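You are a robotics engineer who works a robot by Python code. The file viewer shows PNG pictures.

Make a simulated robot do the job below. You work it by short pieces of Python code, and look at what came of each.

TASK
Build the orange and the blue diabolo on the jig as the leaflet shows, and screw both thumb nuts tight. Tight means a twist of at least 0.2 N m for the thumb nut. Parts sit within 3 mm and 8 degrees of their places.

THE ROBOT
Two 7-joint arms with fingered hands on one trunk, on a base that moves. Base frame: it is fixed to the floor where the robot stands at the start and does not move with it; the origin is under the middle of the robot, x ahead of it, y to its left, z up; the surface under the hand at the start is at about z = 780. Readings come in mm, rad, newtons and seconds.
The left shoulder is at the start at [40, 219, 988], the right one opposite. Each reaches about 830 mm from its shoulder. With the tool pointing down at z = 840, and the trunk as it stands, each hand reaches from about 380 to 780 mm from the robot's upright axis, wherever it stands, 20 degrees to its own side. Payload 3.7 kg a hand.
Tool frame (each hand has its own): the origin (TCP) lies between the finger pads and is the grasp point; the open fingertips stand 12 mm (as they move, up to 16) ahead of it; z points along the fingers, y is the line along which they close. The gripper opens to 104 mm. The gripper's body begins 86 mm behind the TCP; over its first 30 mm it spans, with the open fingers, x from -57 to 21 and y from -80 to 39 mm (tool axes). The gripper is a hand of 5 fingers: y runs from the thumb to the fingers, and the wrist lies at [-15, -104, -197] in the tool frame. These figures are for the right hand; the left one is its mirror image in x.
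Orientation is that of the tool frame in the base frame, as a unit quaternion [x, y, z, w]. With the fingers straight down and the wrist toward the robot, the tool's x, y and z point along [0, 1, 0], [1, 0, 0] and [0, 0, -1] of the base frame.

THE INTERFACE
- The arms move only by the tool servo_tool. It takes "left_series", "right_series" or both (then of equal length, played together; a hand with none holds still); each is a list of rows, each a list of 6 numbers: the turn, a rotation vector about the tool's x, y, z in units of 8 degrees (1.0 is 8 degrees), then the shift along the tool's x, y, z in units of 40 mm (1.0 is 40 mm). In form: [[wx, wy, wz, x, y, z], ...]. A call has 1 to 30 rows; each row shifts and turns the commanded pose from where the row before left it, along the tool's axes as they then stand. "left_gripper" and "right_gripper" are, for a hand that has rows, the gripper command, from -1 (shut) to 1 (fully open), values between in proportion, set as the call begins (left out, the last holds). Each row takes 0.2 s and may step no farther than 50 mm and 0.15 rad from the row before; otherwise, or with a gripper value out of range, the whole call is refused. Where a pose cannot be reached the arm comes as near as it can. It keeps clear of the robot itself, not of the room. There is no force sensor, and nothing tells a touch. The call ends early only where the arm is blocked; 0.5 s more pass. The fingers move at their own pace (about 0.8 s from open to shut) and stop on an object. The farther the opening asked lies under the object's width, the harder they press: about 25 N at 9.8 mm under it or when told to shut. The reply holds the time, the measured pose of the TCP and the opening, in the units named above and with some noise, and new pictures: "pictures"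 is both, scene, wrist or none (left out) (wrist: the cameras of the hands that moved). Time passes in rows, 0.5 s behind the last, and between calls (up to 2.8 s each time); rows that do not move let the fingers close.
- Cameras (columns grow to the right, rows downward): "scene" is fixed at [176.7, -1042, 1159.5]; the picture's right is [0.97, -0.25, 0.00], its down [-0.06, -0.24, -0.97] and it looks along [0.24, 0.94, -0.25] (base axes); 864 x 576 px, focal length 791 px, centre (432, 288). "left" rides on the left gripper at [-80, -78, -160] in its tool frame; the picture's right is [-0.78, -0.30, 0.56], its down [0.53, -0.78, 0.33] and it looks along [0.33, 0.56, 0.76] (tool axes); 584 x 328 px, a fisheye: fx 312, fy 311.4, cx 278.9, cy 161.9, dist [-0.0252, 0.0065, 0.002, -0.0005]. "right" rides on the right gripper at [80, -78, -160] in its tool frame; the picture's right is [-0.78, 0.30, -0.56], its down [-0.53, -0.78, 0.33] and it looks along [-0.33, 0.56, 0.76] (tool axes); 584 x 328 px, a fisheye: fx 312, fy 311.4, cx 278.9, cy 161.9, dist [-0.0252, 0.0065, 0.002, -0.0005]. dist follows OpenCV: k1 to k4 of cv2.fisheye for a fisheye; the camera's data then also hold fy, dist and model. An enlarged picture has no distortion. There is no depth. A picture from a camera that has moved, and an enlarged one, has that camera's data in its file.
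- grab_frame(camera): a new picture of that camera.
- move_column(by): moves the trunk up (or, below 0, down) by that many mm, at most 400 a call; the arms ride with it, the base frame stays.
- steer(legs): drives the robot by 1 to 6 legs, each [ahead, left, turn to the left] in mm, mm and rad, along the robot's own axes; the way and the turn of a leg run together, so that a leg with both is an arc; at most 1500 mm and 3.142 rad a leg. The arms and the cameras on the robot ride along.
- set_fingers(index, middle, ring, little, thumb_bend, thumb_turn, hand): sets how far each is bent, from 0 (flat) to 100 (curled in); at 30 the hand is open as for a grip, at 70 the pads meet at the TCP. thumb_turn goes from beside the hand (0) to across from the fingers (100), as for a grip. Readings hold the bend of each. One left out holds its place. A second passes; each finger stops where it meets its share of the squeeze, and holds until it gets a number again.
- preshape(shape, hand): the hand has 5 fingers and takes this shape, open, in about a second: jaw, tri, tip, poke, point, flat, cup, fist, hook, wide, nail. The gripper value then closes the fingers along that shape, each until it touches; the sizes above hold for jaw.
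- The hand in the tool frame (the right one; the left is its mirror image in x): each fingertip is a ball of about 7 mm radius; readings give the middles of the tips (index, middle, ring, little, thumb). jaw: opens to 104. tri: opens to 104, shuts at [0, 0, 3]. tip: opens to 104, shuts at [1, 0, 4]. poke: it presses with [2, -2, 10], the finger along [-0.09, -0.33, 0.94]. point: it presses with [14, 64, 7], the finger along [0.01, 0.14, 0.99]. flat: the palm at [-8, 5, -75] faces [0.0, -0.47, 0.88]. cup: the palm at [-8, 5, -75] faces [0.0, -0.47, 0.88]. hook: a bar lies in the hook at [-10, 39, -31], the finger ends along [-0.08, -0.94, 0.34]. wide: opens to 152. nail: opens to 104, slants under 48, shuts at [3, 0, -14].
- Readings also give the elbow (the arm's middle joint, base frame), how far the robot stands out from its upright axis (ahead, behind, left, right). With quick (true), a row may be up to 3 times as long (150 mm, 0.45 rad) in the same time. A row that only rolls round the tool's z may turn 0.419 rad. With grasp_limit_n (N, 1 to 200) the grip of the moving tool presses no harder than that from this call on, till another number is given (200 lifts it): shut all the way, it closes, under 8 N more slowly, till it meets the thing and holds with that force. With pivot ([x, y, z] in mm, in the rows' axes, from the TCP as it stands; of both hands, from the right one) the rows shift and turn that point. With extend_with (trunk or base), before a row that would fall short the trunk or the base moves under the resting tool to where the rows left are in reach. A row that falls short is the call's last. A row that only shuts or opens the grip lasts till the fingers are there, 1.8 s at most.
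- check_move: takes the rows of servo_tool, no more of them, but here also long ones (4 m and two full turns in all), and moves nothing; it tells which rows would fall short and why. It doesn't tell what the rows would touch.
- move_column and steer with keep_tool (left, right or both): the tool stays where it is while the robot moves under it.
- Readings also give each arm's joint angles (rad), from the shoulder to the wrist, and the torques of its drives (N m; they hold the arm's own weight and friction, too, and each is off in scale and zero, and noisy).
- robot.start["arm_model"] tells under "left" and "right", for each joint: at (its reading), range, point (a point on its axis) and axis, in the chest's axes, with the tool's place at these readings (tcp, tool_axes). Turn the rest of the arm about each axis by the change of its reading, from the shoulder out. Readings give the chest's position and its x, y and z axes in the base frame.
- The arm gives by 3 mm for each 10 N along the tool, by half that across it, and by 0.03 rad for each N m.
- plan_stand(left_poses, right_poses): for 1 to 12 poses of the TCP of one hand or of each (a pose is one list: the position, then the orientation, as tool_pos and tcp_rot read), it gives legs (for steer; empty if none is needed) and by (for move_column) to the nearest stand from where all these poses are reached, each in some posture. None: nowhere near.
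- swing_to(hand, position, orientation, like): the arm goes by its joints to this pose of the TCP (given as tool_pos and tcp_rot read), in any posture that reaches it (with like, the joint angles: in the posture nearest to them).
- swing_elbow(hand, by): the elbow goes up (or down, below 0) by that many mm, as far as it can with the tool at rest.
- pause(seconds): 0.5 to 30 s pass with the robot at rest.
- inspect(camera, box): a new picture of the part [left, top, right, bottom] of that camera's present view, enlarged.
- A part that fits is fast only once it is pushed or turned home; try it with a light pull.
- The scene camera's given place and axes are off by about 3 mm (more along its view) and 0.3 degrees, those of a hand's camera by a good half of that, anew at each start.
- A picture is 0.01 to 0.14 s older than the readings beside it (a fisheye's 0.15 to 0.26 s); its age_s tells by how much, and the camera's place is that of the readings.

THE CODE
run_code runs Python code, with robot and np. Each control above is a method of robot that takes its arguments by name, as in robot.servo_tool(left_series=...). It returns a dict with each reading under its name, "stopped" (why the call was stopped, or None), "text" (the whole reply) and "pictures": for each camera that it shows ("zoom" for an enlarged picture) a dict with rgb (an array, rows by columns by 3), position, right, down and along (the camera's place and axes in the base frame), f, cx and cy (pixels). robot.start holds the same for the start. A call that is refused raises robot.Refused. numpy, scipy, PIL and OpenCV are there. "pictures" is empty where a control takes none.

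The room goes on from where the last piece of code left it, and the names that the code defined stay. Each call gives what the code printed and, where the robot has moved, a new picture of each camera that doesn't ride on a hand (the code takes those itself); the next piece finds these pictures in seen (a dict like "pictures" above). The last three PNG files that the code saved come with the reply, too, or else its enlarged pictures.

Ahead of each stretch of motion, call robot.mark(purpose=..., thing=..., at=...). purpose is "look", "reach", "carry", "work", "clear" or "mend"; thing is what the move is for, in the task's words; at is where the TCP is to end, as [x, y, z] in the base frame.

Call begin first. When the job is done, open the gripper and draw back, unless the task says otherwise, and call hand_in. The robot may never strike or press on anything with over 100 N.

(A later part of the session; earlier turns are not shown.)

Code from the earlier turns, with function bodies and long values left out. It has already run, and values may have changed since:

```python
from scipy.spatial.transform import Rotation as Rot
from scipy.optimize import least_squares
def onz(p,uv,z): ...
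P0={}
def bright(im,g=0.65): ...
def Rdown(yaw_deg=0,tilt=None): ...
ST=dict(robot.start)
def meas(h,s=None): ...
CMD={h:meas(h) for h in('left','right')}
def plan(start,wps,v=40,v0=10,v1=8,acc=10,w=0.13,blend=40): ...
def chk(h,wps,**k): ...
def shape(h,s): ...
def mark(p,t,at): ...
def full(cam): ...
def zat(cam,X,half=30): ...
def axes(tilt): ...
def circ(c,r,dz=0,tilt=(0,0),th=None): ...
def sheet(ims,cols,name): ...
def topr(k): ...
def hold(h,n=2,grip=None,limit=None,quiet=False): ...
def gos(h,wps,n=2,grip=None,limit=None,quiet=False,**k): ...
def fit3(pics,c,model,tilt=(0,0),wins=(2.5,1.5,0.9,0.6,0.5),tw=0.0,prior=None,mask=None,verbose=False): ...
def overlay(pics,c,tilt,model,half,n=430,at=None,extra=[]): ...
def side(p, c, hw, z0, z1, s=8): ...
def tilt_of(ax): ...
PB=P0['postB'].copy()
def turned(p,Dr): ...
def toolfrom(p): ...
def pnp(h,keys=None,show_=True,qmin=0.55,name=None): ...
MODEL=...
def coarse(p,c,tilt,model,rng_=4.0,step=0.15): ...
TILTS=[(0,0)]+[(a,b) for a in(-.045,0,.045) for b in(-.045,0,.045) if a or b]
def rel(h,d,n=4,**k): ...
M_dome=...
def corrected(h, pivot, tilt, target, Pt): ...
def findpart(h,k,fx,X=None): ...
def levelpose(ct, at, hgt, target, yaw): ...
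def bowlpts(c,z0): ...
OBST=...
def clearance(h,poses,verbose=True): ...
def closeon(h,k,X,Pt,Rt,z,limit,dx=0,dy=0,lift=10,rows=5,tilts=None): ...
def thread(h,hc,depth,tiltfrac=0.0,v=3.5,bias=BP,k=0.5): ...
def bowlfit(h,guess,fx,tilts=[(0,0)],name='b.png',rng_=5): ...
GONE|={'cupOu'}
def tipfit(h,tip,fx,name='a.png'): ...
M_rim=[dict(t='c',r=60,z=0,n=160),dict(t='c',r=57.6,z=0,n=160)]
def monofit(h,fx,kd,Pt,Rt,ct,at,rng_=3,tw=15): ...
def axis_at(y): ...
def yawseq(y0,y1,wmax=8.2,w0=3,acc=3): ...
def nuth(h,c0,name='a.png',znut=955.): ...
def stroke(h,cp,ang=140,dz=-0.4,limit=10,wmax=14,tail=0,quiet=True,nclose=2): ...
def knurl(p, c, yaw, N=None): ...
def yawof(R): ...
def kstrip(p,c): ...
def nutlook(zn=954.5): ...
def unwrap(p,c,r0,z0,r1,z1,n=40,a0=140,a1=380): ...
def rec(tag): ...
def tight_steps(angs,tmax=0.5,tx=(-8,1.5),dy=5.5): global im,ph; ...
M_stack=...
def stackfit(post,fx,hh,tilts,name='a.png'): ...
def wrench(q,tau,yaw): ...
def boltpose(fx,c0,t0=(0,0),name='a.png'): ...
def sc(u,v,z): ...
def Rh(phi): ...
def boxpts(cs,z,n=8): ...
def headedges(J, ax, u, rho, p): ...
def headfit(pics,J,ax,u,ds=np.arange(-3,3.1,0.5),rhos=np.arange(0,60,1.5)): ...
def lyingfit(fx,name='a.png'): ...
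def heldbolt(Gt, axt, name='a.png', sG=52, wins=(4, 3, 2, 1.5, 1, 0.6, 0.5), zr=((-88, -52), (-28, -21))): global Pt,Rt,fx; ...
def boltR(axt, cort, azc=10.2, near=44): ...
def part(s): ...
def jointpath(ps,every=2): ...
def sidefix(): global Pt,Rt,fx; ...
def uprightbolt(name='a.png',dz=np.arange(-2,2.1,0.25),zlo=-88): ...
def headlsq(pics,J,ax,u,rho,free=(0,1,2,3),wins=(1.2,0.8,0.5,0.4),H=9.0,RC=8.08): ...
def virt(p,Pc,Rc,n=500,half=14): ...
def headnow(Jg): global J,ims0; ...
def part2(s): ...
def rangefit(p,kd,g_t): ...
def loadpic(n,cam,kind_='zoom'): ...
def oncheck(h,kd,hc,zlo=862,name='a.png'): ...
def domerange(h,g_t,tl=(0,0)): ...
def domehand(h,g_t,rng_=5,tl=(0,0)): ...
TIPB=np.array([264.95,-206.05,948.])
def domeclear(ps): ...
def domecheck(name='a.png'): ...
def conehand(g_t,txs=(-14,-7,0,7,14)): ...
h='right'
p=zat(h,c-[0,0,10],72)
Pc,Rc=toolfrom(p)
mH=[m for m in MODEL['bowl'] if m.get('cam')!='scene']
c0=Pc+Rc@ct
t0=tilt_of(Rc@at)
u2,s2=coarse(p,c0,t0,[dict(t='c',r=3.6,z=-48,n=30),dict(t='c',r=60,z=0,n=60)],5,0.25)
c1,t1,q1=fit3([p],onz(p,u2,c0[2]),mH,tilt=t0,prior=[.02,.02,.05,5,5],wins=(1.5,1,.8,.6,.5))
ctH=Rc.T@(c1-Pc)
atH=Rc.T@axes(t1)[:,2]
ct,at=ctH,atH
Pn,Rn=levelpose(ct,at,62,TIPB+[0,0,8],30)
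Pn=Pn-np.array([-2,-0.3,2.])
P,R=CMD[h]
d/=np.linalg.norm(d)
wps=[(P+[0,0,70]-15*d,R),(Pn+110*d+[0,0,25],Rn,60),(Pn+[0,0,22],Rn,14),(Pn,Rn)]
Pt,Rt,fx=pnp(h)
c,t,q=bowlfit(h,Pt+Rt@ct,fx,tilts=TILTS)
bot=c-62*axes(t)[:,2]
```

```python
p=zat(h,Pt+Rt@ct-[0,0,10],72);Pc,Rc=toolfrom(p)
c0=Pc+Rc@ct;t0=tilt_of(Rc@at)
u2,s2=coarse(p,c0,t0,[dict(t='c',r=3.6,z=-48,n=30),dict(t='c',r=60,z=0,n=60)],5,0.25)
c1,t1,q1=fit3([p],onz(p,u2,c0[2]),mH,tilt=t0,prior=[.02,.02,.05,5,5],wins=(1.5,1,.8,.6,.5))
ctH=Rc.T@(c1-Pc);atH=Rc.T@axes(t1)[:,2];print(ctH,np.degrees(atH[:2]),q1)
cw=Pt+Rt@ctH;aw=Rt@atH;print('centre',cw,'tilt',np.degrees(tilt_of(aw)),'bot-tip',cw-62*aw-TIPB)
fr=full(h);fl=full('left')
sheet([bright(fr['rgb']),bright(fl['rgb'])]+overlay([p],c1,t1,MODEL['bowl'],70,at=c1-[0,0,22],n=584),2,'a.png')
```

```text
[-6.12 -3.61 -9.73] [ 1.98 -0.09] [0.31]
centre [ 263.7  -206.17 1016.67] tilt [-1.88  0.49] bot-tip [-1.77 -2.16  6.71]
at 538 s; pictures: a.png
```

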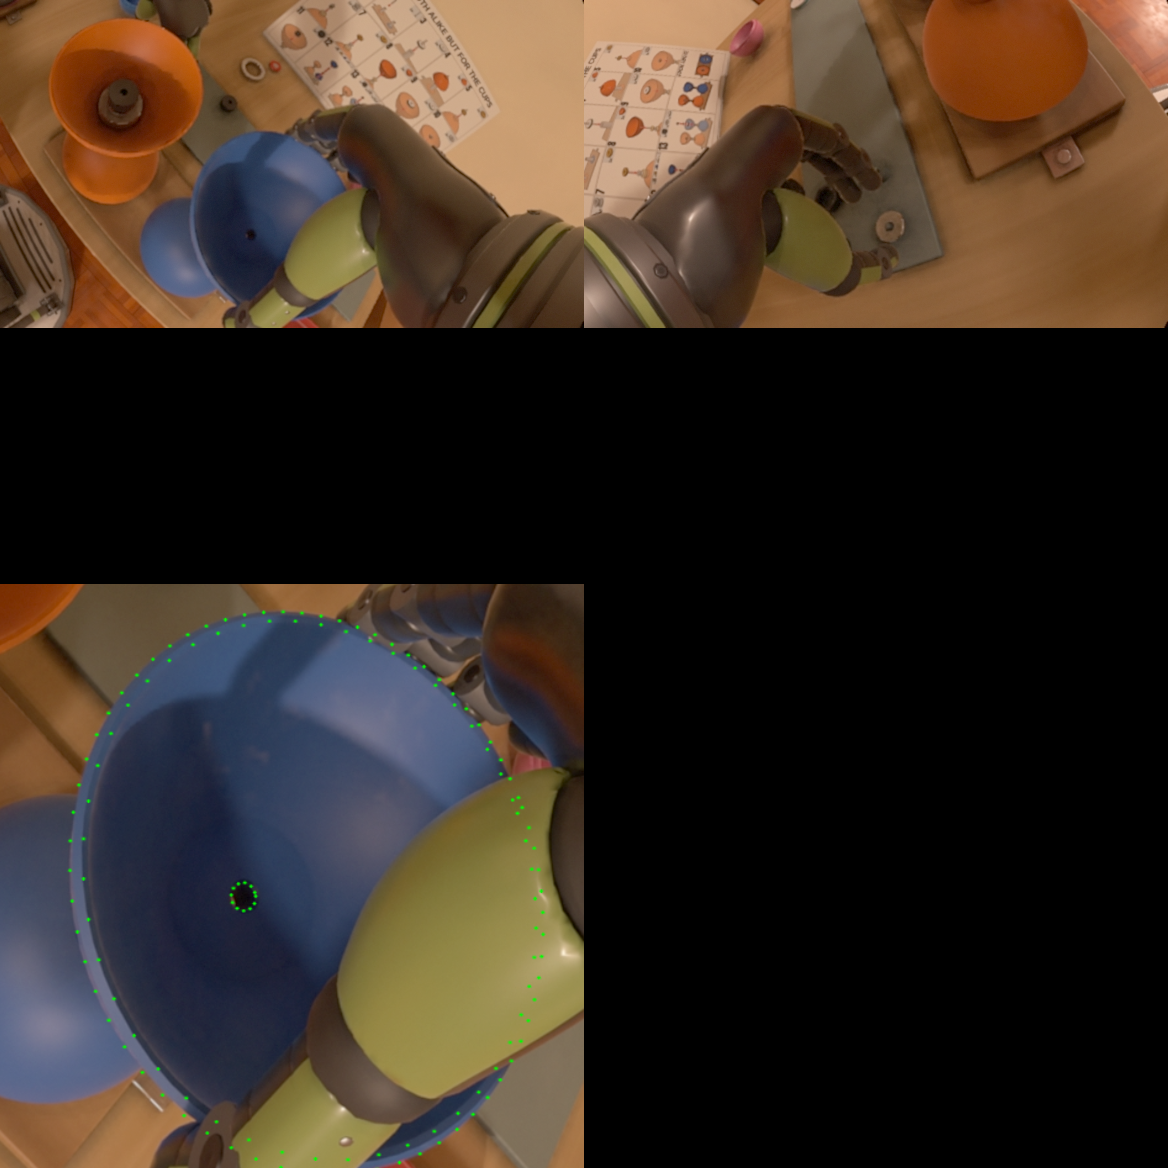

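```python
print(M_stack,M_dome,M_rim)
def pnp2(h,refs,name=None,base=None):
    p0=full(h);obs=[];ims=[]
    for k,X,mod,r in refs:
        X=np.array(X,float);p=zat(h,X,r)
        u,s=coarse(p,X,(0,0),mod,5,0.25)
        c,t,q=fit3([p],onz(p,u,X[2]),mod,prior=[.02,.02,100,300,300],wins=(1.5,1,.7,.5))
        d=c-p['position'];obs.append((k,X,d/np.linalg.norm(d)));print(k,(c-X).round(2),q)
        ims+=overlay([p],c,t,mod,r,n=450)
    Pc,Rc=toolfrom(p0);Pm=(Pc+meas(h)[0]+CMD[h][0])/3;C=p0['position']
    def f(x):
        Rr=Rot.from_rotvec(x[:3]);Cn=Pc+x[3:]+Rr.apply(C-Pc)
        e=[np.cross(X-Cn,Rr.apply(d))/0.35 for k,X,d in obs]
        return np.concatenate(e+[x[:3]/0.005,(Pc+x[3:]-Pm)/2.0])
    s=least_squares(f,np.zeros(6),x_scale=[.005]*3+[1]*3);x=s.x;cov=np.linalg.inv(s.jac.T@s.jac)
    Pt=Pc+x[3:];Rt=Rot.from_rotvec(x[:3]).as_matrix()@Rc
    print('pnp2 true TCP',Pt,'-cmd',Pt-CMD[h][0],'sd',np.sqrt(np.diag(cov))[3:],'rot',np.degrees(x[:3]),'res',(np.abs(s.fun[:-6]).reshape(-1,3).max(1)*0.35).round(2))
    if name: sheet(ims,3,name)
    def fix(p):
        q=turned(p,Rot.from_rotvec(x[:3]).as_matrix());q['position']=Pt+Rot.from_rotvec(x[:3]).apply(p['position']-Pc);return q
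    return Pt,Rt,fix
REF_O=('rimO',[238.7,-63.9,975.5],[dict(t='c',r=60,z=0,n=140)],72)
REF_DB=('domeB',[PB[0],PB[1],817.0],[dict(t='c',r=60,z=0,n=140)],72)
REF_N=('nut1',P0['nut1'],[dict(t='c',r=topr('nut1'),z=0,n=60)],24)
Pt,Rt,fx=pnp2(h,[REF_O,REF_DB,REF_N],'a.png')
cw=Pt+Rt@ctH;aw=Rt@atH;print('centre',cw,'tilt',np.degrees(tilt_of(aw)),'bot-tip',cw-62*aw-TIPB)
```

```text
[{'t': 'c', 'r': 60, 'z': 0, 'n': 140}, {'t': 'c', 'r': 58, 'z': 0, 'n': 100}, {'t': 'c', 'r': 60, 'z': -158, 'n': 60, 'arc': 'near', 'cam': 'scene'}, {'t': 's', 'r': 14, 'z0': -96, 'z1': -90, 'n': 6, 'cam': 'scene'}, {'t': 's', 'r': 14, 'z0': -68, 'z1': -62, 'n': 6, 'cam': 'scene'}, {'t': 'c', 'r': 14, 'z': -96, 'arc': 'near', 'n': 20, 'cam': 'scene'}, {'t': 'c', 'r': 14, 'z': -62, 'arc': 'near', 'n': 20, 'cam': 'scene'}] [{'t': 'c', 'r': 60, 'z': -62, 'arc': (-1.3, 1.3), 'n': 90}, {'t': 'c', 'r': 14, 'z': 0, 'cam': 'hand', 'n': 50}, {'t': 'c', 'r': 4.5, 'z': 0, 'cam': 'hand', 'n': 30}, {'t': 'c', 'r': 14, 'z': -9, 'arc': 'near', 'n': 20}, {'t': 's', 'r': 14, 'z0': -8, 'z1': -1, 'n': 6, 'cam': 'scene'}] [{'t': 'c', 'r': 60, 'z': 0, 'n': 160}, {'t': 'c', 'r': 57.6, 'z': 0, 'n': 160}]
rimO [-0.16  0.33  0.  ] [0.63]
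domeB [-0.71  0.78  0.  ] [0.45]
nut1 [ 0.18  1.05 -0.  ] [0.6]
pnp2 true TCP [ 263.02 -198.46 1008.17] -cmd [-3.11 -0.    1.38] sd [0.44 0.55 0.7 ] rot [-0.27  0.01  0.03] res [0.14 0.11 0.06]
centre [ 263.15 -205.48 1017.95] tilt [-2.12  0.45] bot-tip [-2.29 -1.72  8.  ]
at 538 s; pictures: a.png
```

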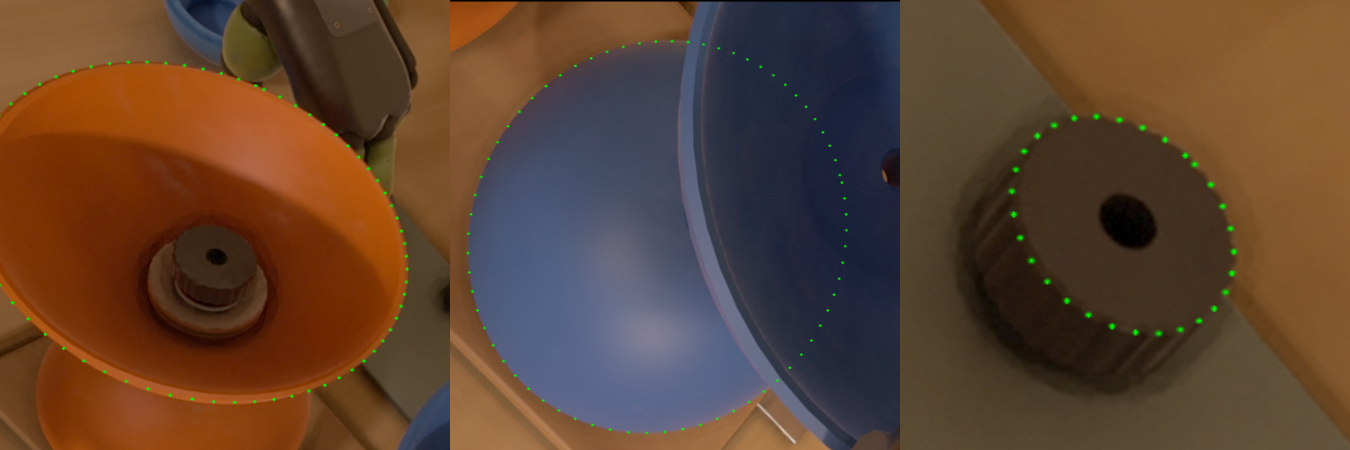

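```python
def bowl2(h,fx,c0,t0,name='b.png'):
    pa=fx(zat(h,c0-[0,0,10],72));pb=zat('scene',c0-[0,0,30],54);hole=c0-48*axes(t0)[:,2];pc=fx(zat(h,hole,30));pd=zat('scene',c0-[0,0,62],24)
    out=[]
    for dx in (0,1):
        c,t,q=fit3([pa,pb,pc,pd],c0+[dx,0,0],MODEL['bowl'],tilt=t0,wins=(1.5,1.0,0.8,0.6,0.5));out.append((sum(q),c,t,q))
        print(c,np.degrees(t),q,'bot-tip',c-62*axes(t)[:,2]-TIPB)
    _,c,t,q=max(out,key=lambda x:x[0])
    sheet(overlay([pa,pb],c,t,MODEL['bowl'],70,at=c-[0,0,22],n=600)+overlay([pc],c,t,MODEL['bowl'],14,at=c-48*axes(t)[:,2],n=600)+overlay([pd],c,t,MODEL['bowl'],22,at=c-[0,0,62],extra=[circ(TIPB,2)],n=600),2,name)
    return c,t
c,t=bowl2(h,fx,cw,tilt_of(aw))
```

```text
[ 263.03 -205.38 1018.13] [-2.18  0.74] [0.33, 0.46, 0.08, 0.02] bot-tip [-2.72 -1.69  8.18]
[ 263.04 -205.4  1018.13] [-2.17  0.72] [0.31, 0.45, 0.08, 0.01] bot-tip [-2.69 -1.71  8.18]
at 538 s; pictures: b.png
```

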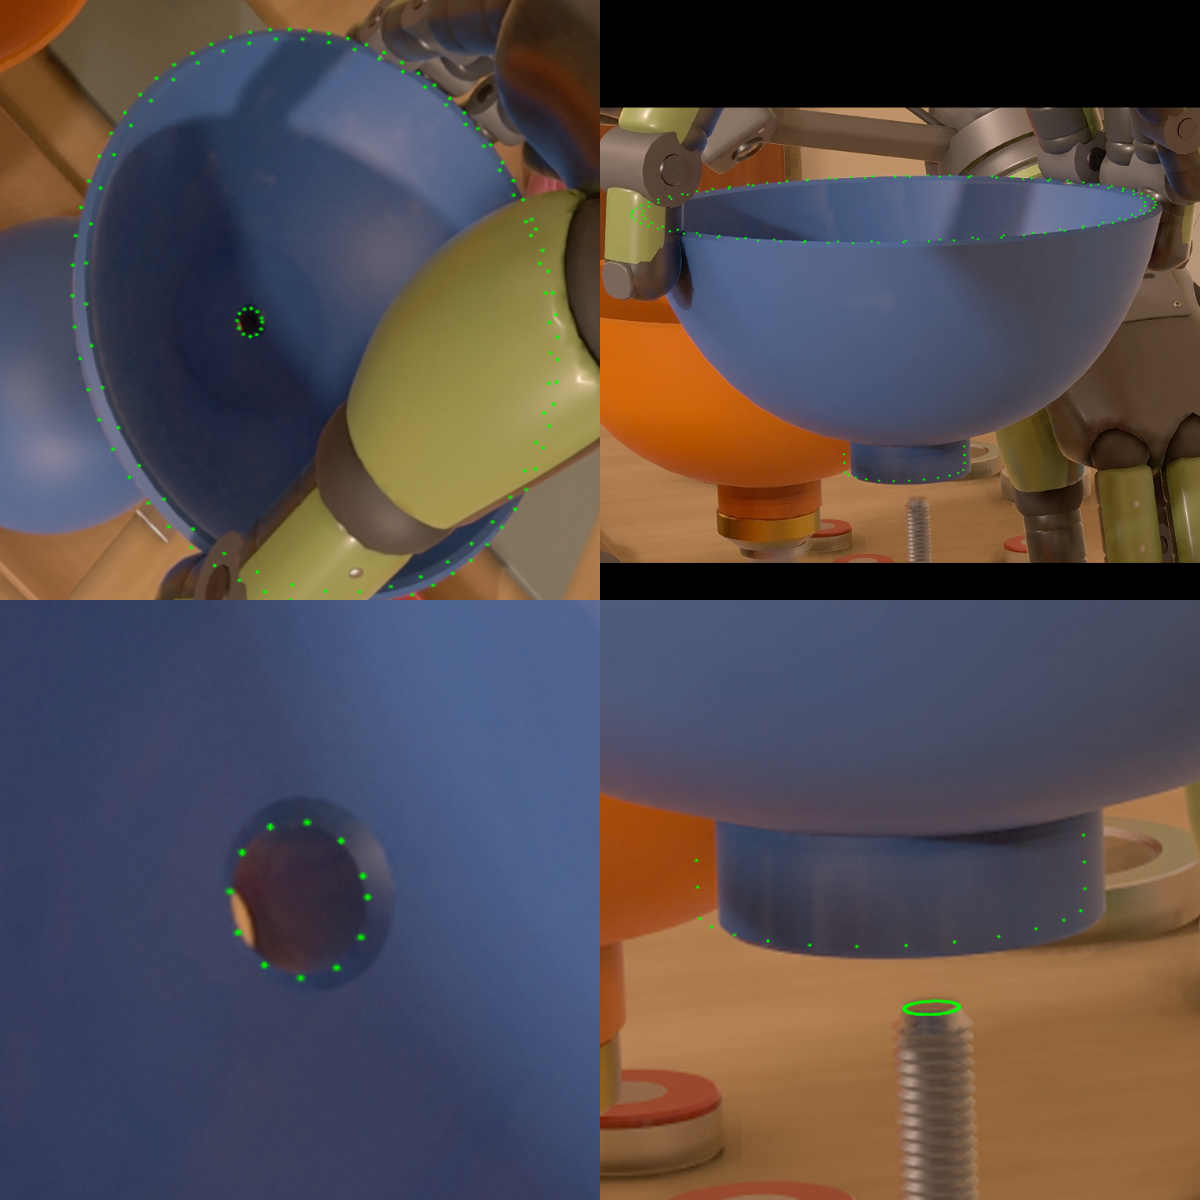

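```python
bot=TIPB+np.array([-1.4,-2.05,7.6]);hc=dict(c=bot+62*axes(t)[:,2],t=t,bot=bot,bc=TIPB,Pt=Pt,Rt=Rt,e=Pt-CMD[h][0])
thread(h,hc,13,tiltfrac=0.8,bias=[-2.6,-0.1,2.0],k=0.3)
Pt,Rt,fx=pnp2(h,[REF_O,REF_DB,REF_N])
ct_=hc['Rt'].T@(hc['c']-hc['Pt']);at_=hc['Rt'].T@axes(hc['t'])[:,2]
c,t=bowl2(h,fx,Pt+Rt@ct_,tilt_of(Rt@at_));print('in tool',Rt.T@(c-Pt),'was',ct_)
```

```text
right t 540.6 pos [ 263.6 -197.7  987.6] err [-3.24  0.28  1.15] rot err deg [-0.15 -0.21 -0.28] yaw 29.7 w 114.8 q [1.595, 0.913, -0.864, 2.032, 1.56, -1.669, 0.595] elb [93.1, -483.0, 1004.0] chest z 988.2
rimO [ 0.42 -0.09 -0.  ] [0.59]
domeB [-0.04  0.86  0.  ] [0.57]
nut1 [-0.19  0.8  -0.  ] [0.63]
pnp2 true TCP [ 263.8  -197.43  988.45] -cmd [-3.05  0.55  2.  ] sd [0.43 0.52 0.65] rot [-0.2  -0.08 -0.03] res [0.11 0.06 0.06]
[ 264.82 -204.72  998.16] [ 0.51 -0.28] [0.14, 0.39, 0.06, 0.08] bot-tip [  0.18   1.89 -11.84]
[ 265.89 -204.47  998.04] [0.33 0.74] [0.16, 0.4, 0.05, 0.1] bot-tip [  0.15   1.94 -11.95]
in tool [-6.94 -1.65 -9.75] was [-6.94 -2.68 -9.36]
at 541 s; pictures: scene, b.png
```

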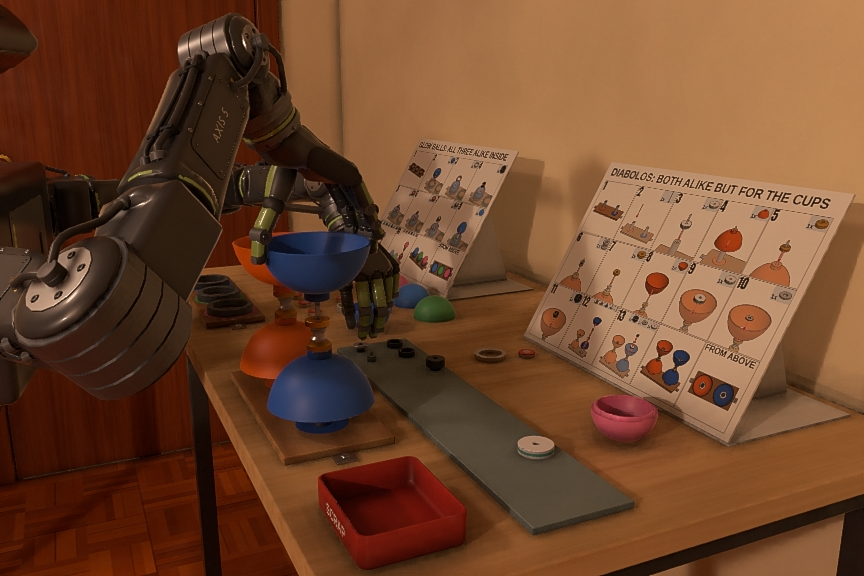

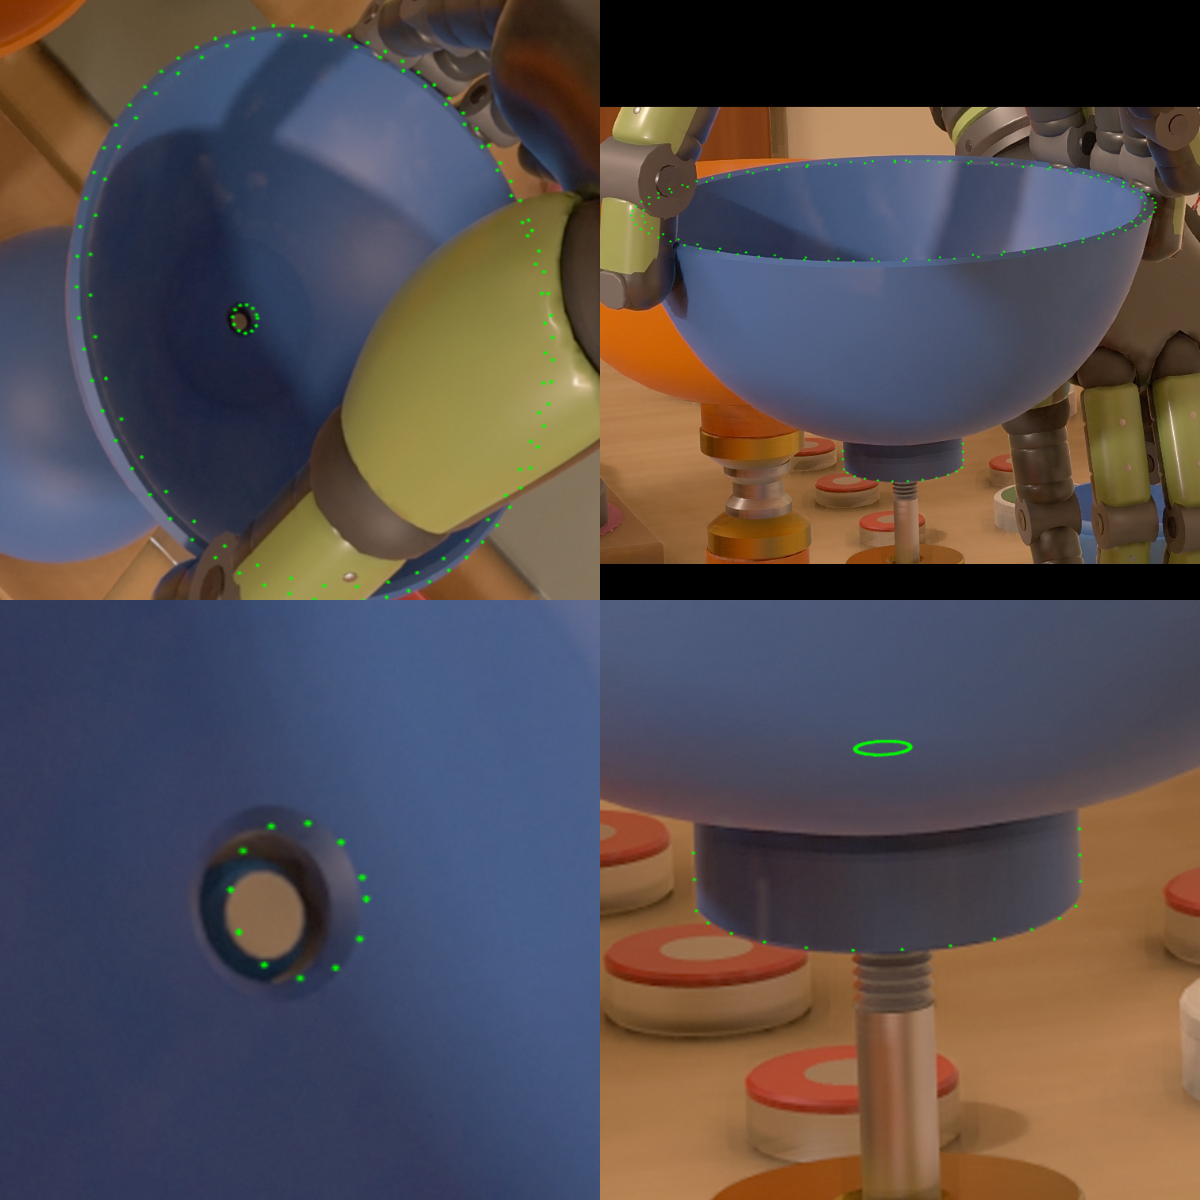

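```python
P,R=CMD[h]
gos(h,[(P+[-0.2,-0.8,-22.8],R)],n=1,v=10,v0=4,v1=3,acc=4,quiet=True)
mark('clear','blue cup (upper)',CMD[h][0]+[0,0,50]);hold(h,1,grip=140)
OBST['bowlB']=bowlpts(PB,913)
X=P0['disc3'].copy();P,R=CMD[h];Rn=Rdown(50)
Pn=np.r_[X[:2],830]+[2,1.5,-0.5]
mark('reach','blue white disc (upper)',np.r_[X[:2],800])
wps=[(P+[0,0,48],R,16),(Pn+[-35,20,150],Rn,60),(Pn,Rn)]
tx=chk(h,wps);cl=clearance(h,plan(CMD[h],wps));print(tx[:30]);print(np.array([p for p,r in plan(CMD[h],wps,v=38,v0=10,v1=4,acc=7)]).round())
sheet([side(zat('scene',PB+[0,0,60],75),PB+[0,0,60],75,860,990,6)],1,'a.png')
```

```text
right t 543.2 pos [ 264.6 -199.7  965. ] err [-2.04 -0.92  1.35] rot err deg [-0.15 -0.21 -0.44] yaw 29.6 w 140.5 q [1.536, 0.946, -0.871, 2.077, 1.529, -1.621, 0.595] elb [81.0, -487.8, 996.2] chest z 988.2
clearance [(('base', 'bowlB'), 75), (('cam', 'bowlB'), 83), (('stalk', 'bowlB'), 92), (('base', 'boltB'), 106)] elbow [ 137. -433.  948.] q [ 1.36  0.7  -0.91  0.93  1.55 -1.39 -0.74]
every row is in reach
right fi
[[ 267. -199.  973.]
 [ 267. -199.  990.]
 [ 274. -203. 1009.]
 [ 299. -220. 1006.]
 [ 330. -240. 1000.]
 [ 361. -260.  994.]
 [ 392. -280.  988.]
 [ 421. -299.  976.]
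 [ 443. -313.  950.]
 [ 455. -320.  915.]
 [ 462. -324.  885.]
 [ 468. -327.  861.]
 [ 472. -329.  844.]
 [ 474. -331.  833.]
 [ 475. -331.  830.]]
at 543 s; pictures: scene, a.png
```

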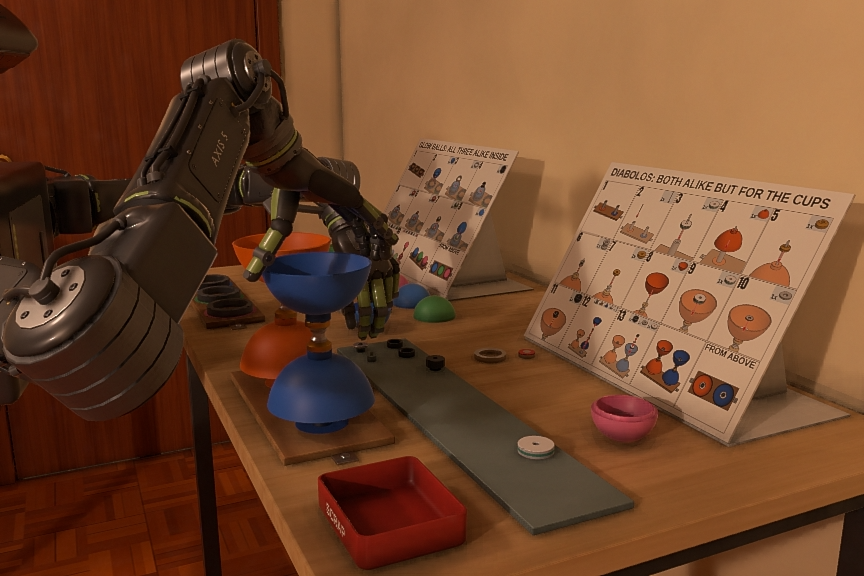

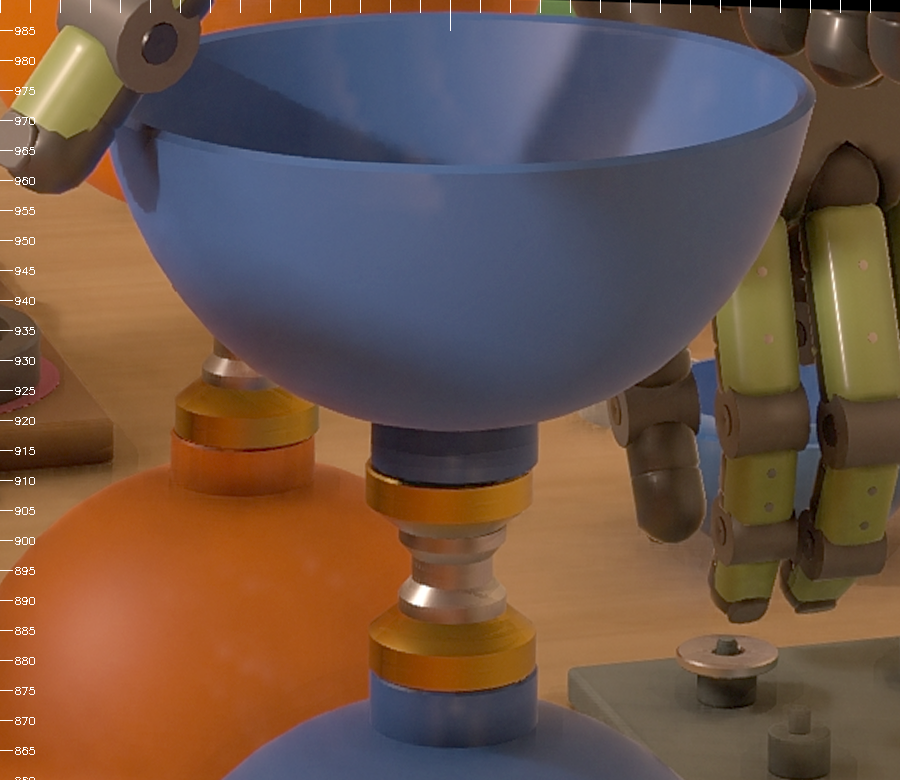

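```python
gos(h,wps,n=0,v=38,v0=10,v1=4,acc=7)
shape(h,'tri')
Pt,Rt,fx=pnp(h);X,ims=findpart(h,'disc3',fx,X)
sheet(ims,2,'a.png')
```

```text
right t 546.7 pos [ 472.2 -332.4  828.9] err [-2.8  -1.38 -0.6 ] rot err deg [ 0.22 -0.08 -0.6 ] yaw 49.4 w 140.5 q [1.333, 0.717, -0.888, 0.967, 1.536, -1.391, -0.717] elb [133.0, -436.2, 946.6] chest z 993.5
right tri 96.6 [30.0, 30.0, 93.0, 92.0, 34.0, 100.0] [[9.2, 59.5, 1.9], [-9.1, 58.3, 2.8], [-25.2, -7.0, -51.8], [-36.1, -9.4, -55.1], [2.3, -60.4, 0.3]]
pnp ['disc3'] true TCP [ 473.51 -332.95  829.93] -cmd [-1.49 -1.93  0.43] sd [1.02 0.27 1.73] rot [-0.01 -0.    0.  ] res 0.00775451448223663
disc3 two-view [ 472.98 -332.57  797.87] [0.07 0.05] [0.23, 0.77, 0.37] hand only [ 473.8  -332.51  797.7 ] [0.79] vs map [0.8  0.01]
at 550 s; pictures: scene, a.png
```

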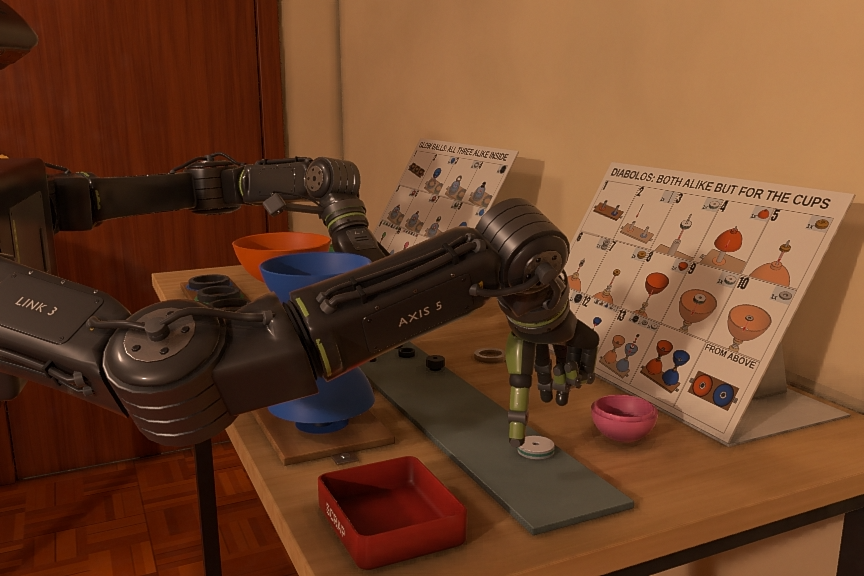

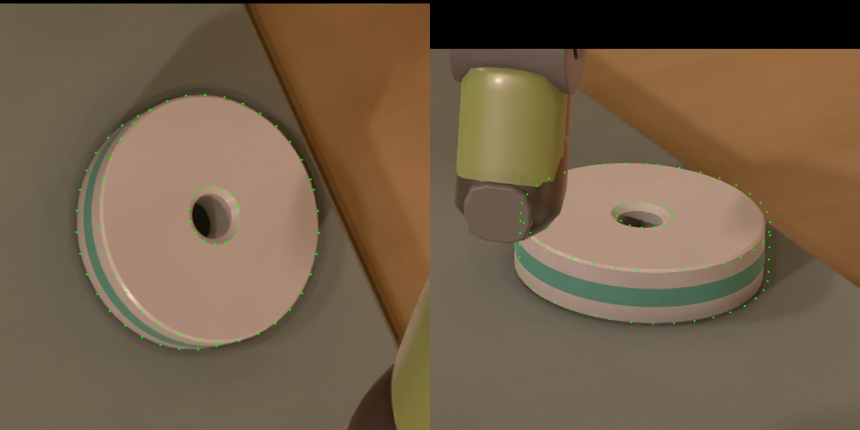

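```python
X=np.r_[473.3,-332.5,797.7];Rn=Rdown(68);P,R=CMD[h]
G=np.r_[X[:2],800.2]+0.3*Rn[:,0]+1.0*Rn[:,1];Pn=P+G-Pt+[0.8,0,0]
wps=[(Pn+[0,0,13],Rn,5),(Pn,Rn)];print(chk(h,wps)[:30]);clearance(h,plan(CMD[h],wps))
gos(h,wps,n=3,grip=46,v=8,v0=3,v1=3,acc=2)
Pt,Rt,fx=pnp(h);X,ims=findpart(h,'disc3',fx,X);print('in tool',Rt.T@(X-Pt),ST[h+'_fingertips'])
p=zat(h,X,32);print(rangefit(p,'disc',Rt.T@(X-Pt)))
sheet([bright(zat(h,X,45)['rgb']),side(zat('scene',X,40),X,40,772,830,10)],2,'b.png')
```

```text
every row is in reach
right fi
clearance [(('cam', 'bowlB'), 86), (('elbow', 'bowlB'), 90), (('fore', 'bowlB'), 92), (('base', 'table'), 95)] elbow [ 162. -394.  957.] q [ 1.39  0.56 -0.89  0.59  1.61 -1.53 -1.22]
right t 554.0 pos [ 471.9 -331.5  799.5] err [-3.79 -1.97 -0.27] rot err deg [ 0.16  0.2  -0.37] yaw 67.6 w 46.2 q [1.37, 0.586, -0.874, 0.653, 1.604, -1.534, -1.18] elb [157.1, -400.1, 951.4] chest z 993.5
pnp ['disc3'] true TCP [ 472.5  -330.24  800.08] -cmd [-3.18 -0.72  0.31] sd [1.06 0.47 1.66] rot [ 0.  0. -0.] res 0.005428006546758013
disc3 two-view [ 473.86 -332.01  797.6 ] [0.1  0.56] [0.75, 0.28, 0.4] hand only [ 473.94 -332.05  797.7 ] [0.72] vs map [0.94 0.47]
in tool [-2.03 -1.13  2.37] [[9.0, 31.1, 3.4], [-8.5, 30.2, 4.1], [-25.0, -8.1, -54.2], [-36.3, -7.5, -62.1], [0.7, -30.8, 3.3]]
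(array([-2.41, -0.98,  2.73]), array([-1.52,  0.44]), [0.78])
at 554 s; pictures: scene, b.png
```

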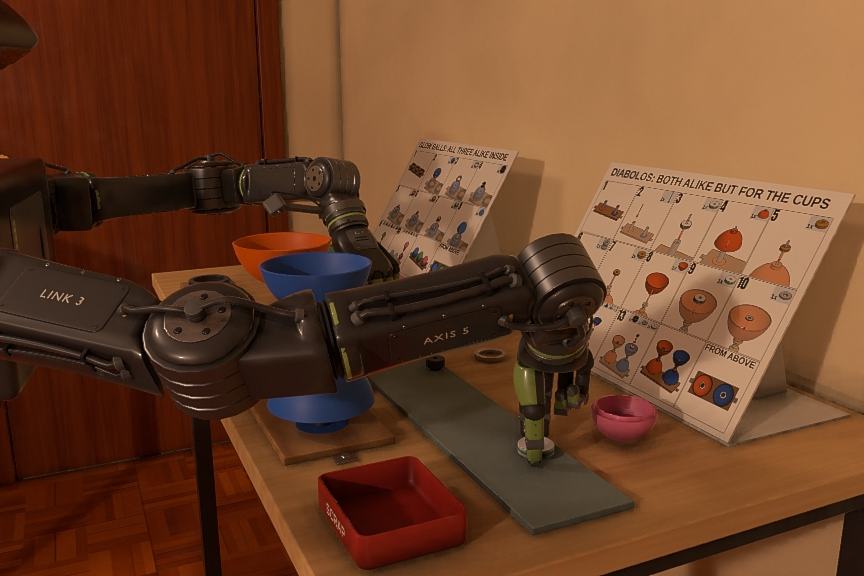

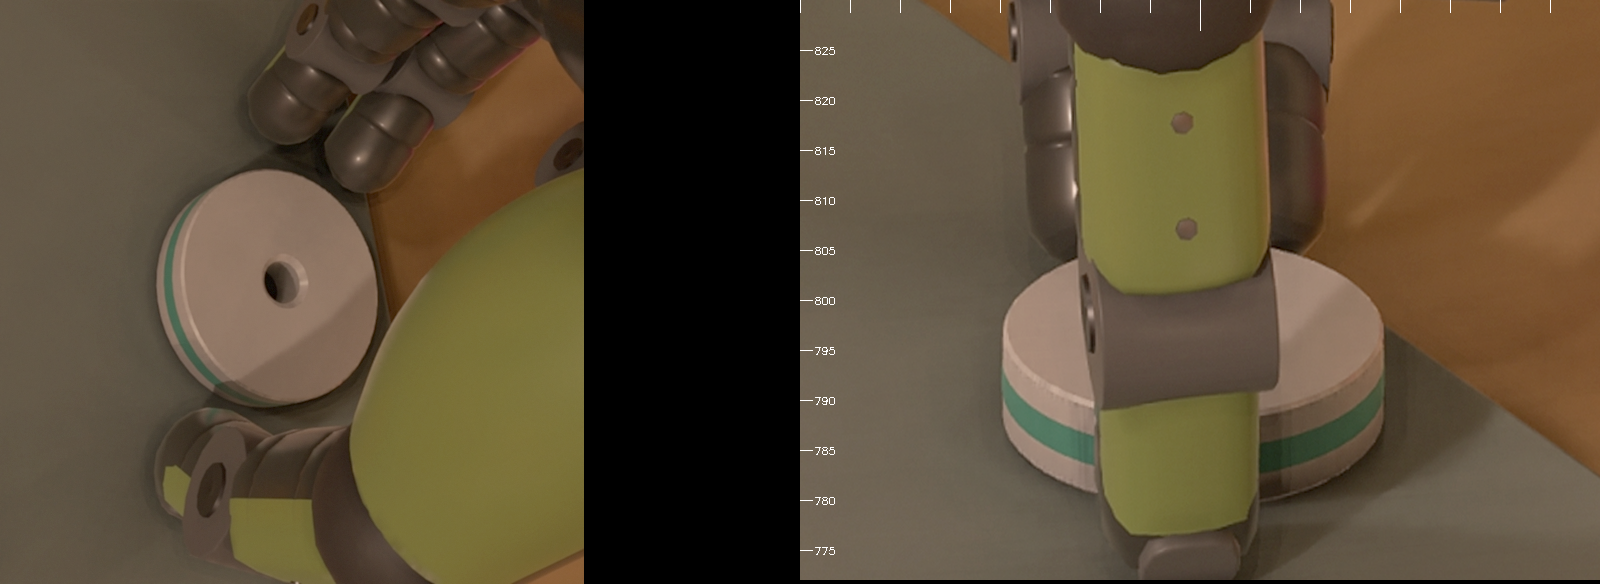

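```python
mark('carry','blue white disc (upper)',TIPB+[0,0,8])
ct,at=closeon(h,'disc3',X,Pt,Rt,799.8,7,dx=0.5,dy=1.0,lift=12,rows=5)
print(rangefit(zat(h,CMD[h][0],32),'disc',ct))
```

```text
right t 555.5 pos [ 473.3 -331.2  799.9] err [-3.74 -0.98  0.41] rot err deg [ 0.16  0.2  -0.37] yaw 67.6 w 29.9 q [1.377, 0.576, -0.876, 0.628, 1.6, -1.536, -1.192] elb [156.0, -401.0, 955.5] chest z 993.5
[[9.1, 20.1, 3.7], [-8.7, 22.1, 4.4], [-25.0, -6.9, -57.8], [-36.1, -8.2, -65.2], [-0.1, -25.0, 2.9]]
right t 557.0 pos [ 473.2 -332.5  811.2] err [-3.84 -2.28 -0.29] rot err deg [ 0.27  0.18 -0.37] yaw 67.6 w 28.7 q [1.396, 0.576, -0.873, 0.628, 1.597, -1.553, -1.182] elb [160.3, -399.2, 958.4] chest z 993.5
[[9.1, 20.1, 3.7], [-8.4, 20.7, 3.6], [-24.9, -4.4, -64.9], [-36.7, -5.9, -71.9], [-0.1, -25.0, 2.9]]
pnp [] true TCP [ 474.69 -331.69  811.43] -cmd [-2.35 -1.47 -0.06] sd [2. 2. 2.] rot [0. 0. 0.] res None
disc3 [ 473.34 -335.13  808.73] [0.53 1.07] [0.36, 0.5, 0.73] in tool [-0.08 -3.7   2.68] axis in tool [-1.    0.11]
(array([-3.79,  0.09, 10.03]), array([ 5.25, -4.8 ]), [0.38])
at 557 s; pictures: scene, a.png
```

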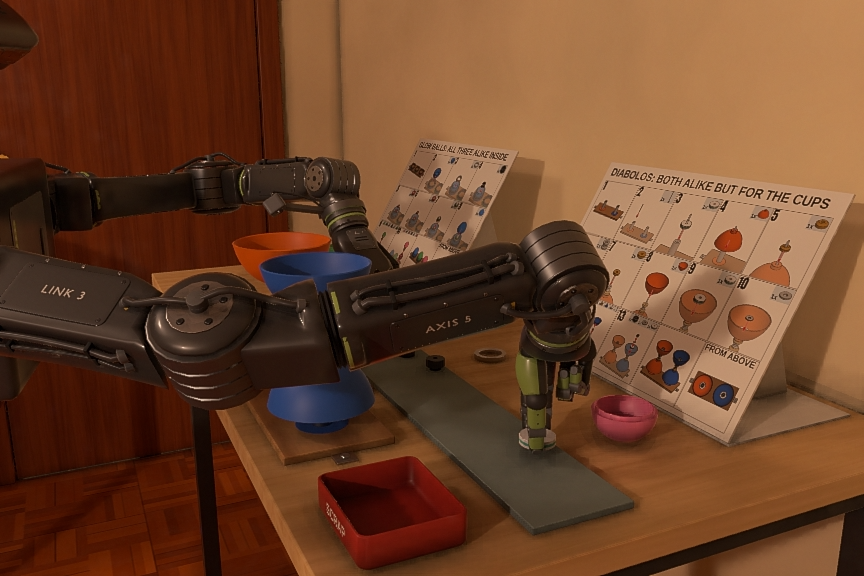

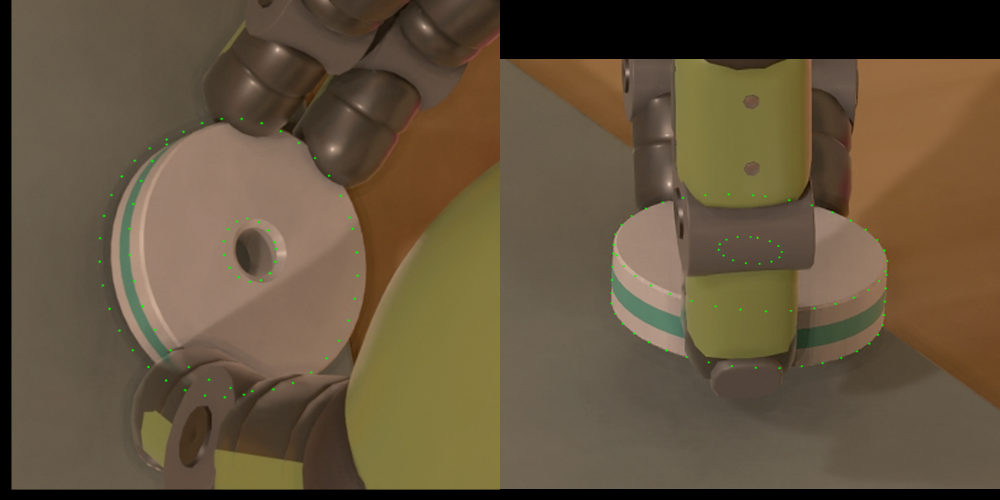

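```python
def inhand(h,kd,g_t,r=32,name='a.png'):
    p=zat(h,CMD[h][0],r);Pc,Rc=toolfrom(p);g=Pc+Rc@np.array(g_t);t0=tilt_of(-Rc[:,2])
    u,s=coarse(p,g,t0,MODEL[kd],4,0.15);g=onz(p,u,g[2])
    c,t,q=fit3([p],g,MODEL[kd],tilt=t0,prior=[.02,.02,.02,1,1],wins=(1,.7,.5,.4,.4))
    ct=Rc.T@(c-Pc);at=Rc.T@axes(t)[:,2];print('in hand',ct,np.degrees(at[:2]),q)
    if name: sheet(overlay([p],c,t,MODEL[kd],r-4,n=600),1,name)
    return ct,at
ct,at=inhand(h,'disc',[-1.5,-3,3])
```

```text
in hand [-1.74 -2.82  2.83] [-2.12  1.37] [0.65]
at 557 s; pictures: a.png
```

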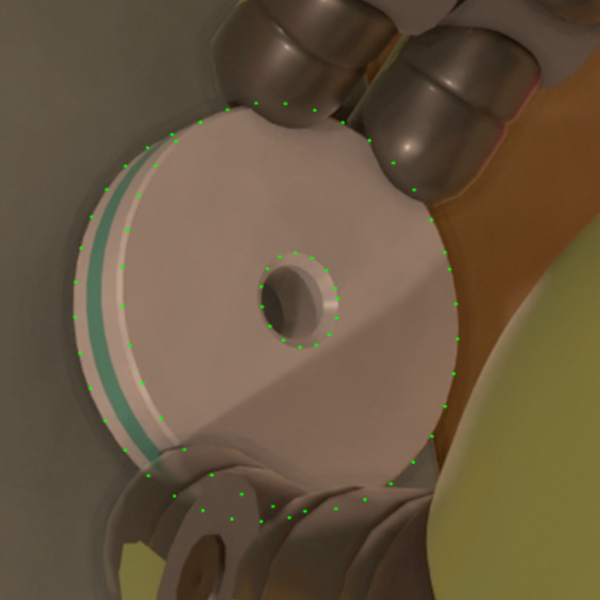

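```python
at=np.array([-0.022,0.012,-1.]);at/=np.linalg.norm(at)
BB2=np.array([-2.4,-0.3,1.8])
Pn,Rn=levelpose(ct,at,9,TIPB+[0,0,26],50);Pn=Pn-BB2;P,R=CMD[h]
d=(P-Pn)*[1,1,0];d/=np.linalg.norm(d)
wps=[(P+[0,0,90]-8*d,R),(Pn+105*d+[0,0,34],Rn,50),(Pn+[0,0,30],Rn,18),(Pn,Rn)]
ps=plan(CMD[h],wps,v=36,v0=8,v1=3,acc=6);print(np.array([[np.linalg.norm((p-PB)[:2]),p[2]] for p,r in ps]).round().T)
tx=chk(h,wps);cl=clearance(h,ps);assert tx.startswith('every') and cl>10
gos(h,wps,n=3,v=36,v0=8,v1=3,acc=6)
Pt,Rt,fx=pnp2(h,[REF_O,REF_N])
tp,im1=tipfit(h,TIPB,fx)
cd,td,im2=monofit(h,fx,'disc',Pt,Rt,ct,at)
def rimfit(h,fx,g):
    p=fx(zat(h,g,75));u,s=coarse(p,g,(0,0),M_rim,4,0.25)
    c,t,q=fit3([p],onz(p,u,g[2]),M_rim,prior=[.02,.02,100,100,100],wins=(1.5,1,.7,.5));print('rim',c,q);return c,overlay([p],c,t,M_rim,75,n=500)[0]
cr,im3=rimfit(h,fx,np.r_[PB[:2],975.])
print('bot-tip',cd-9*axes(td)[:,2]-tp)
sheet([im1,im2,im3],3,'a.png')
```

```text
[[ 245.  244.  242.  239.  226.  201.  174.  147.  118.   84.   52.   25.    7.    5.    5.    5.]
 [ 819.  833.  853.  879.  908.  934.  958.  982. 1002. 1014. 1016. 1015. 1010.  996.  987.  984.]]
clearance [(('base', 'bowlB'), 86), (('elbow', 'bowlB'), 86), (('fore', 'bowlB'), 90), (('upper', 'bowlB'), 101)] elbow [  92. -482.  990.] q [ 1.47  0.92 -0.76  1.96  1.67 -1.62  0.17]
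right t 560.9 pos [ 265.3 -201.8  985.8] err [-2.46  0.65  1.78] rot err deg [-0.01 -0.07 -0.35] yaw 49.7 w 28.1 q [1.51, 0.922, -0.791, 1.963, 1.681, -1.616, 0.19] elb [89.6, -485.6, 992.8] chest z 990.2
rimO [ 0.9 -1.6 -0. ] [0.56]
nut1 [-0.03 -0.55 -0.  ] [0.62]
pnp2 true TCP [ 264.01 -200.81  986.74] -cmd [-3.74  1.64  2.73] sd [0.78 1.16 1.24] rot [-0.09 -0.09 -0.1 ] res [0.12 0.07]
tip [ 264.31 -205.14  948.  ] [0.52]
disc [ 263.53 -203.77  983.93] [-2.35 -0.49] [0.58] in tool [-1.48 -2.6   2.82]
rim [ 264.14 -204.57  975.  ] [0.27]
bot-tip [-0.7   1.   26.94]
at 561 s; pictures: scene, a.png
```

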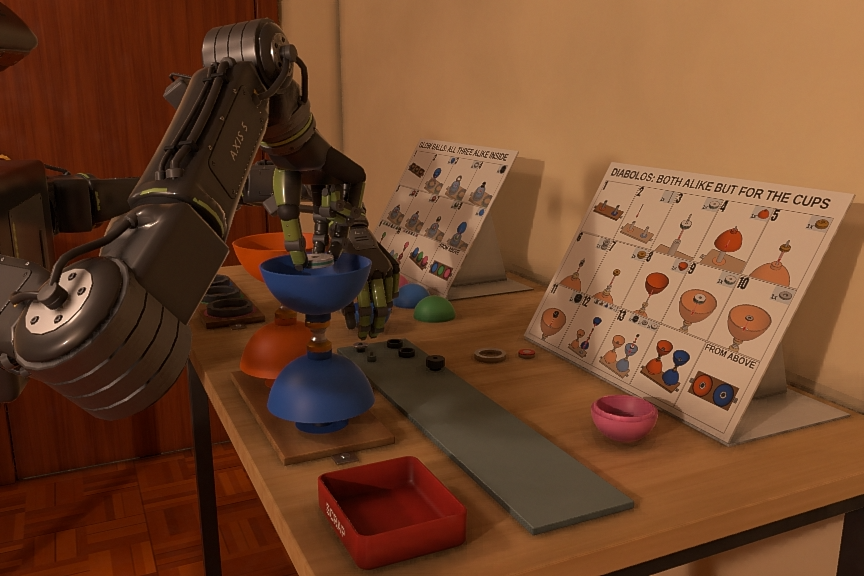

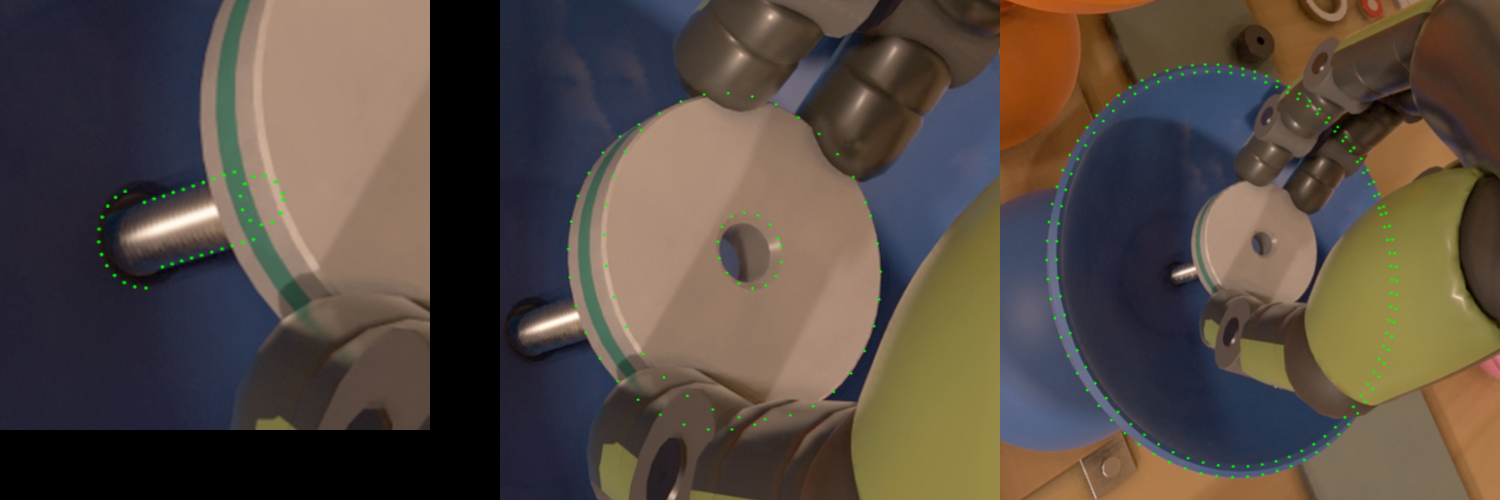

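```python
off_rim=tp[:2]-cr[:2]
bot=cd-9*axes(td)[:,2]
Pn,Rn=corrected(h,bot,td*0.4,tp+[0,0,3.5],Pt)
gos(h,[(Pn+[0,0,10],Rn,4),(Pn,Rn)],n=3,v=8,v0=4,v1=2,acc=3)
Pt,Rt,fx=pnp2(h,[REF_O,REF_N])
cd,td,im2=monofit(h,fx,'disc',Pt,Rt,ct,at)
cr,im3=rimfit(h,fx,np.r_[PB[:2],975.])
tp=np.r_[cr[:2]+off_rim,948];bot=cd-9*axes(td)[:,2];print('bot-tip',bot-tp)
p=fx(zat(h,cd-[0,0,6],14))
sheet([im2,im3]+overlay([p],cd,td,MODEL['disc'],9,at=cd-[0,0,4],extra=[circ(tp,2)],n=500),3,'a.png')
```

```text
right t 562.7 pos [ 266.8 -204.4  960.7] err [-1.7  -0.75  0.07] rot err deg [-0.02  0.25 -0.38] yaw 49.6 w 28.1 q [1.433, 0.962, -0.789, 2.0, 1.663, -1.555, 0.169] elb [77.7, -490.0, 979.5] chest z 990.2
rimO [ 0.49 -2.56 -0.  ] [0.54]
nut1 [-0.32 -1.06 -0.  ] [0.45]
pnp2 true TCP [ 265.67 -203.47  962.3 ] -cmd [-2.83  0.18  1.67] sd [0.78 1.2  1.11] rot [-0.09 -0.06 -0.11] res [0.1  0.07]
disc [ 265.02 -206.46  959.44] [-0.29 -1.18] [0.64] in tool [-1.42 -2.75  2.82]
rim [ 263.73 -204.76  975.  ] [0.2]
bot-tip [ 1.31 -1.17  2.44]
at 563 s; pictures: scene, a.png
```

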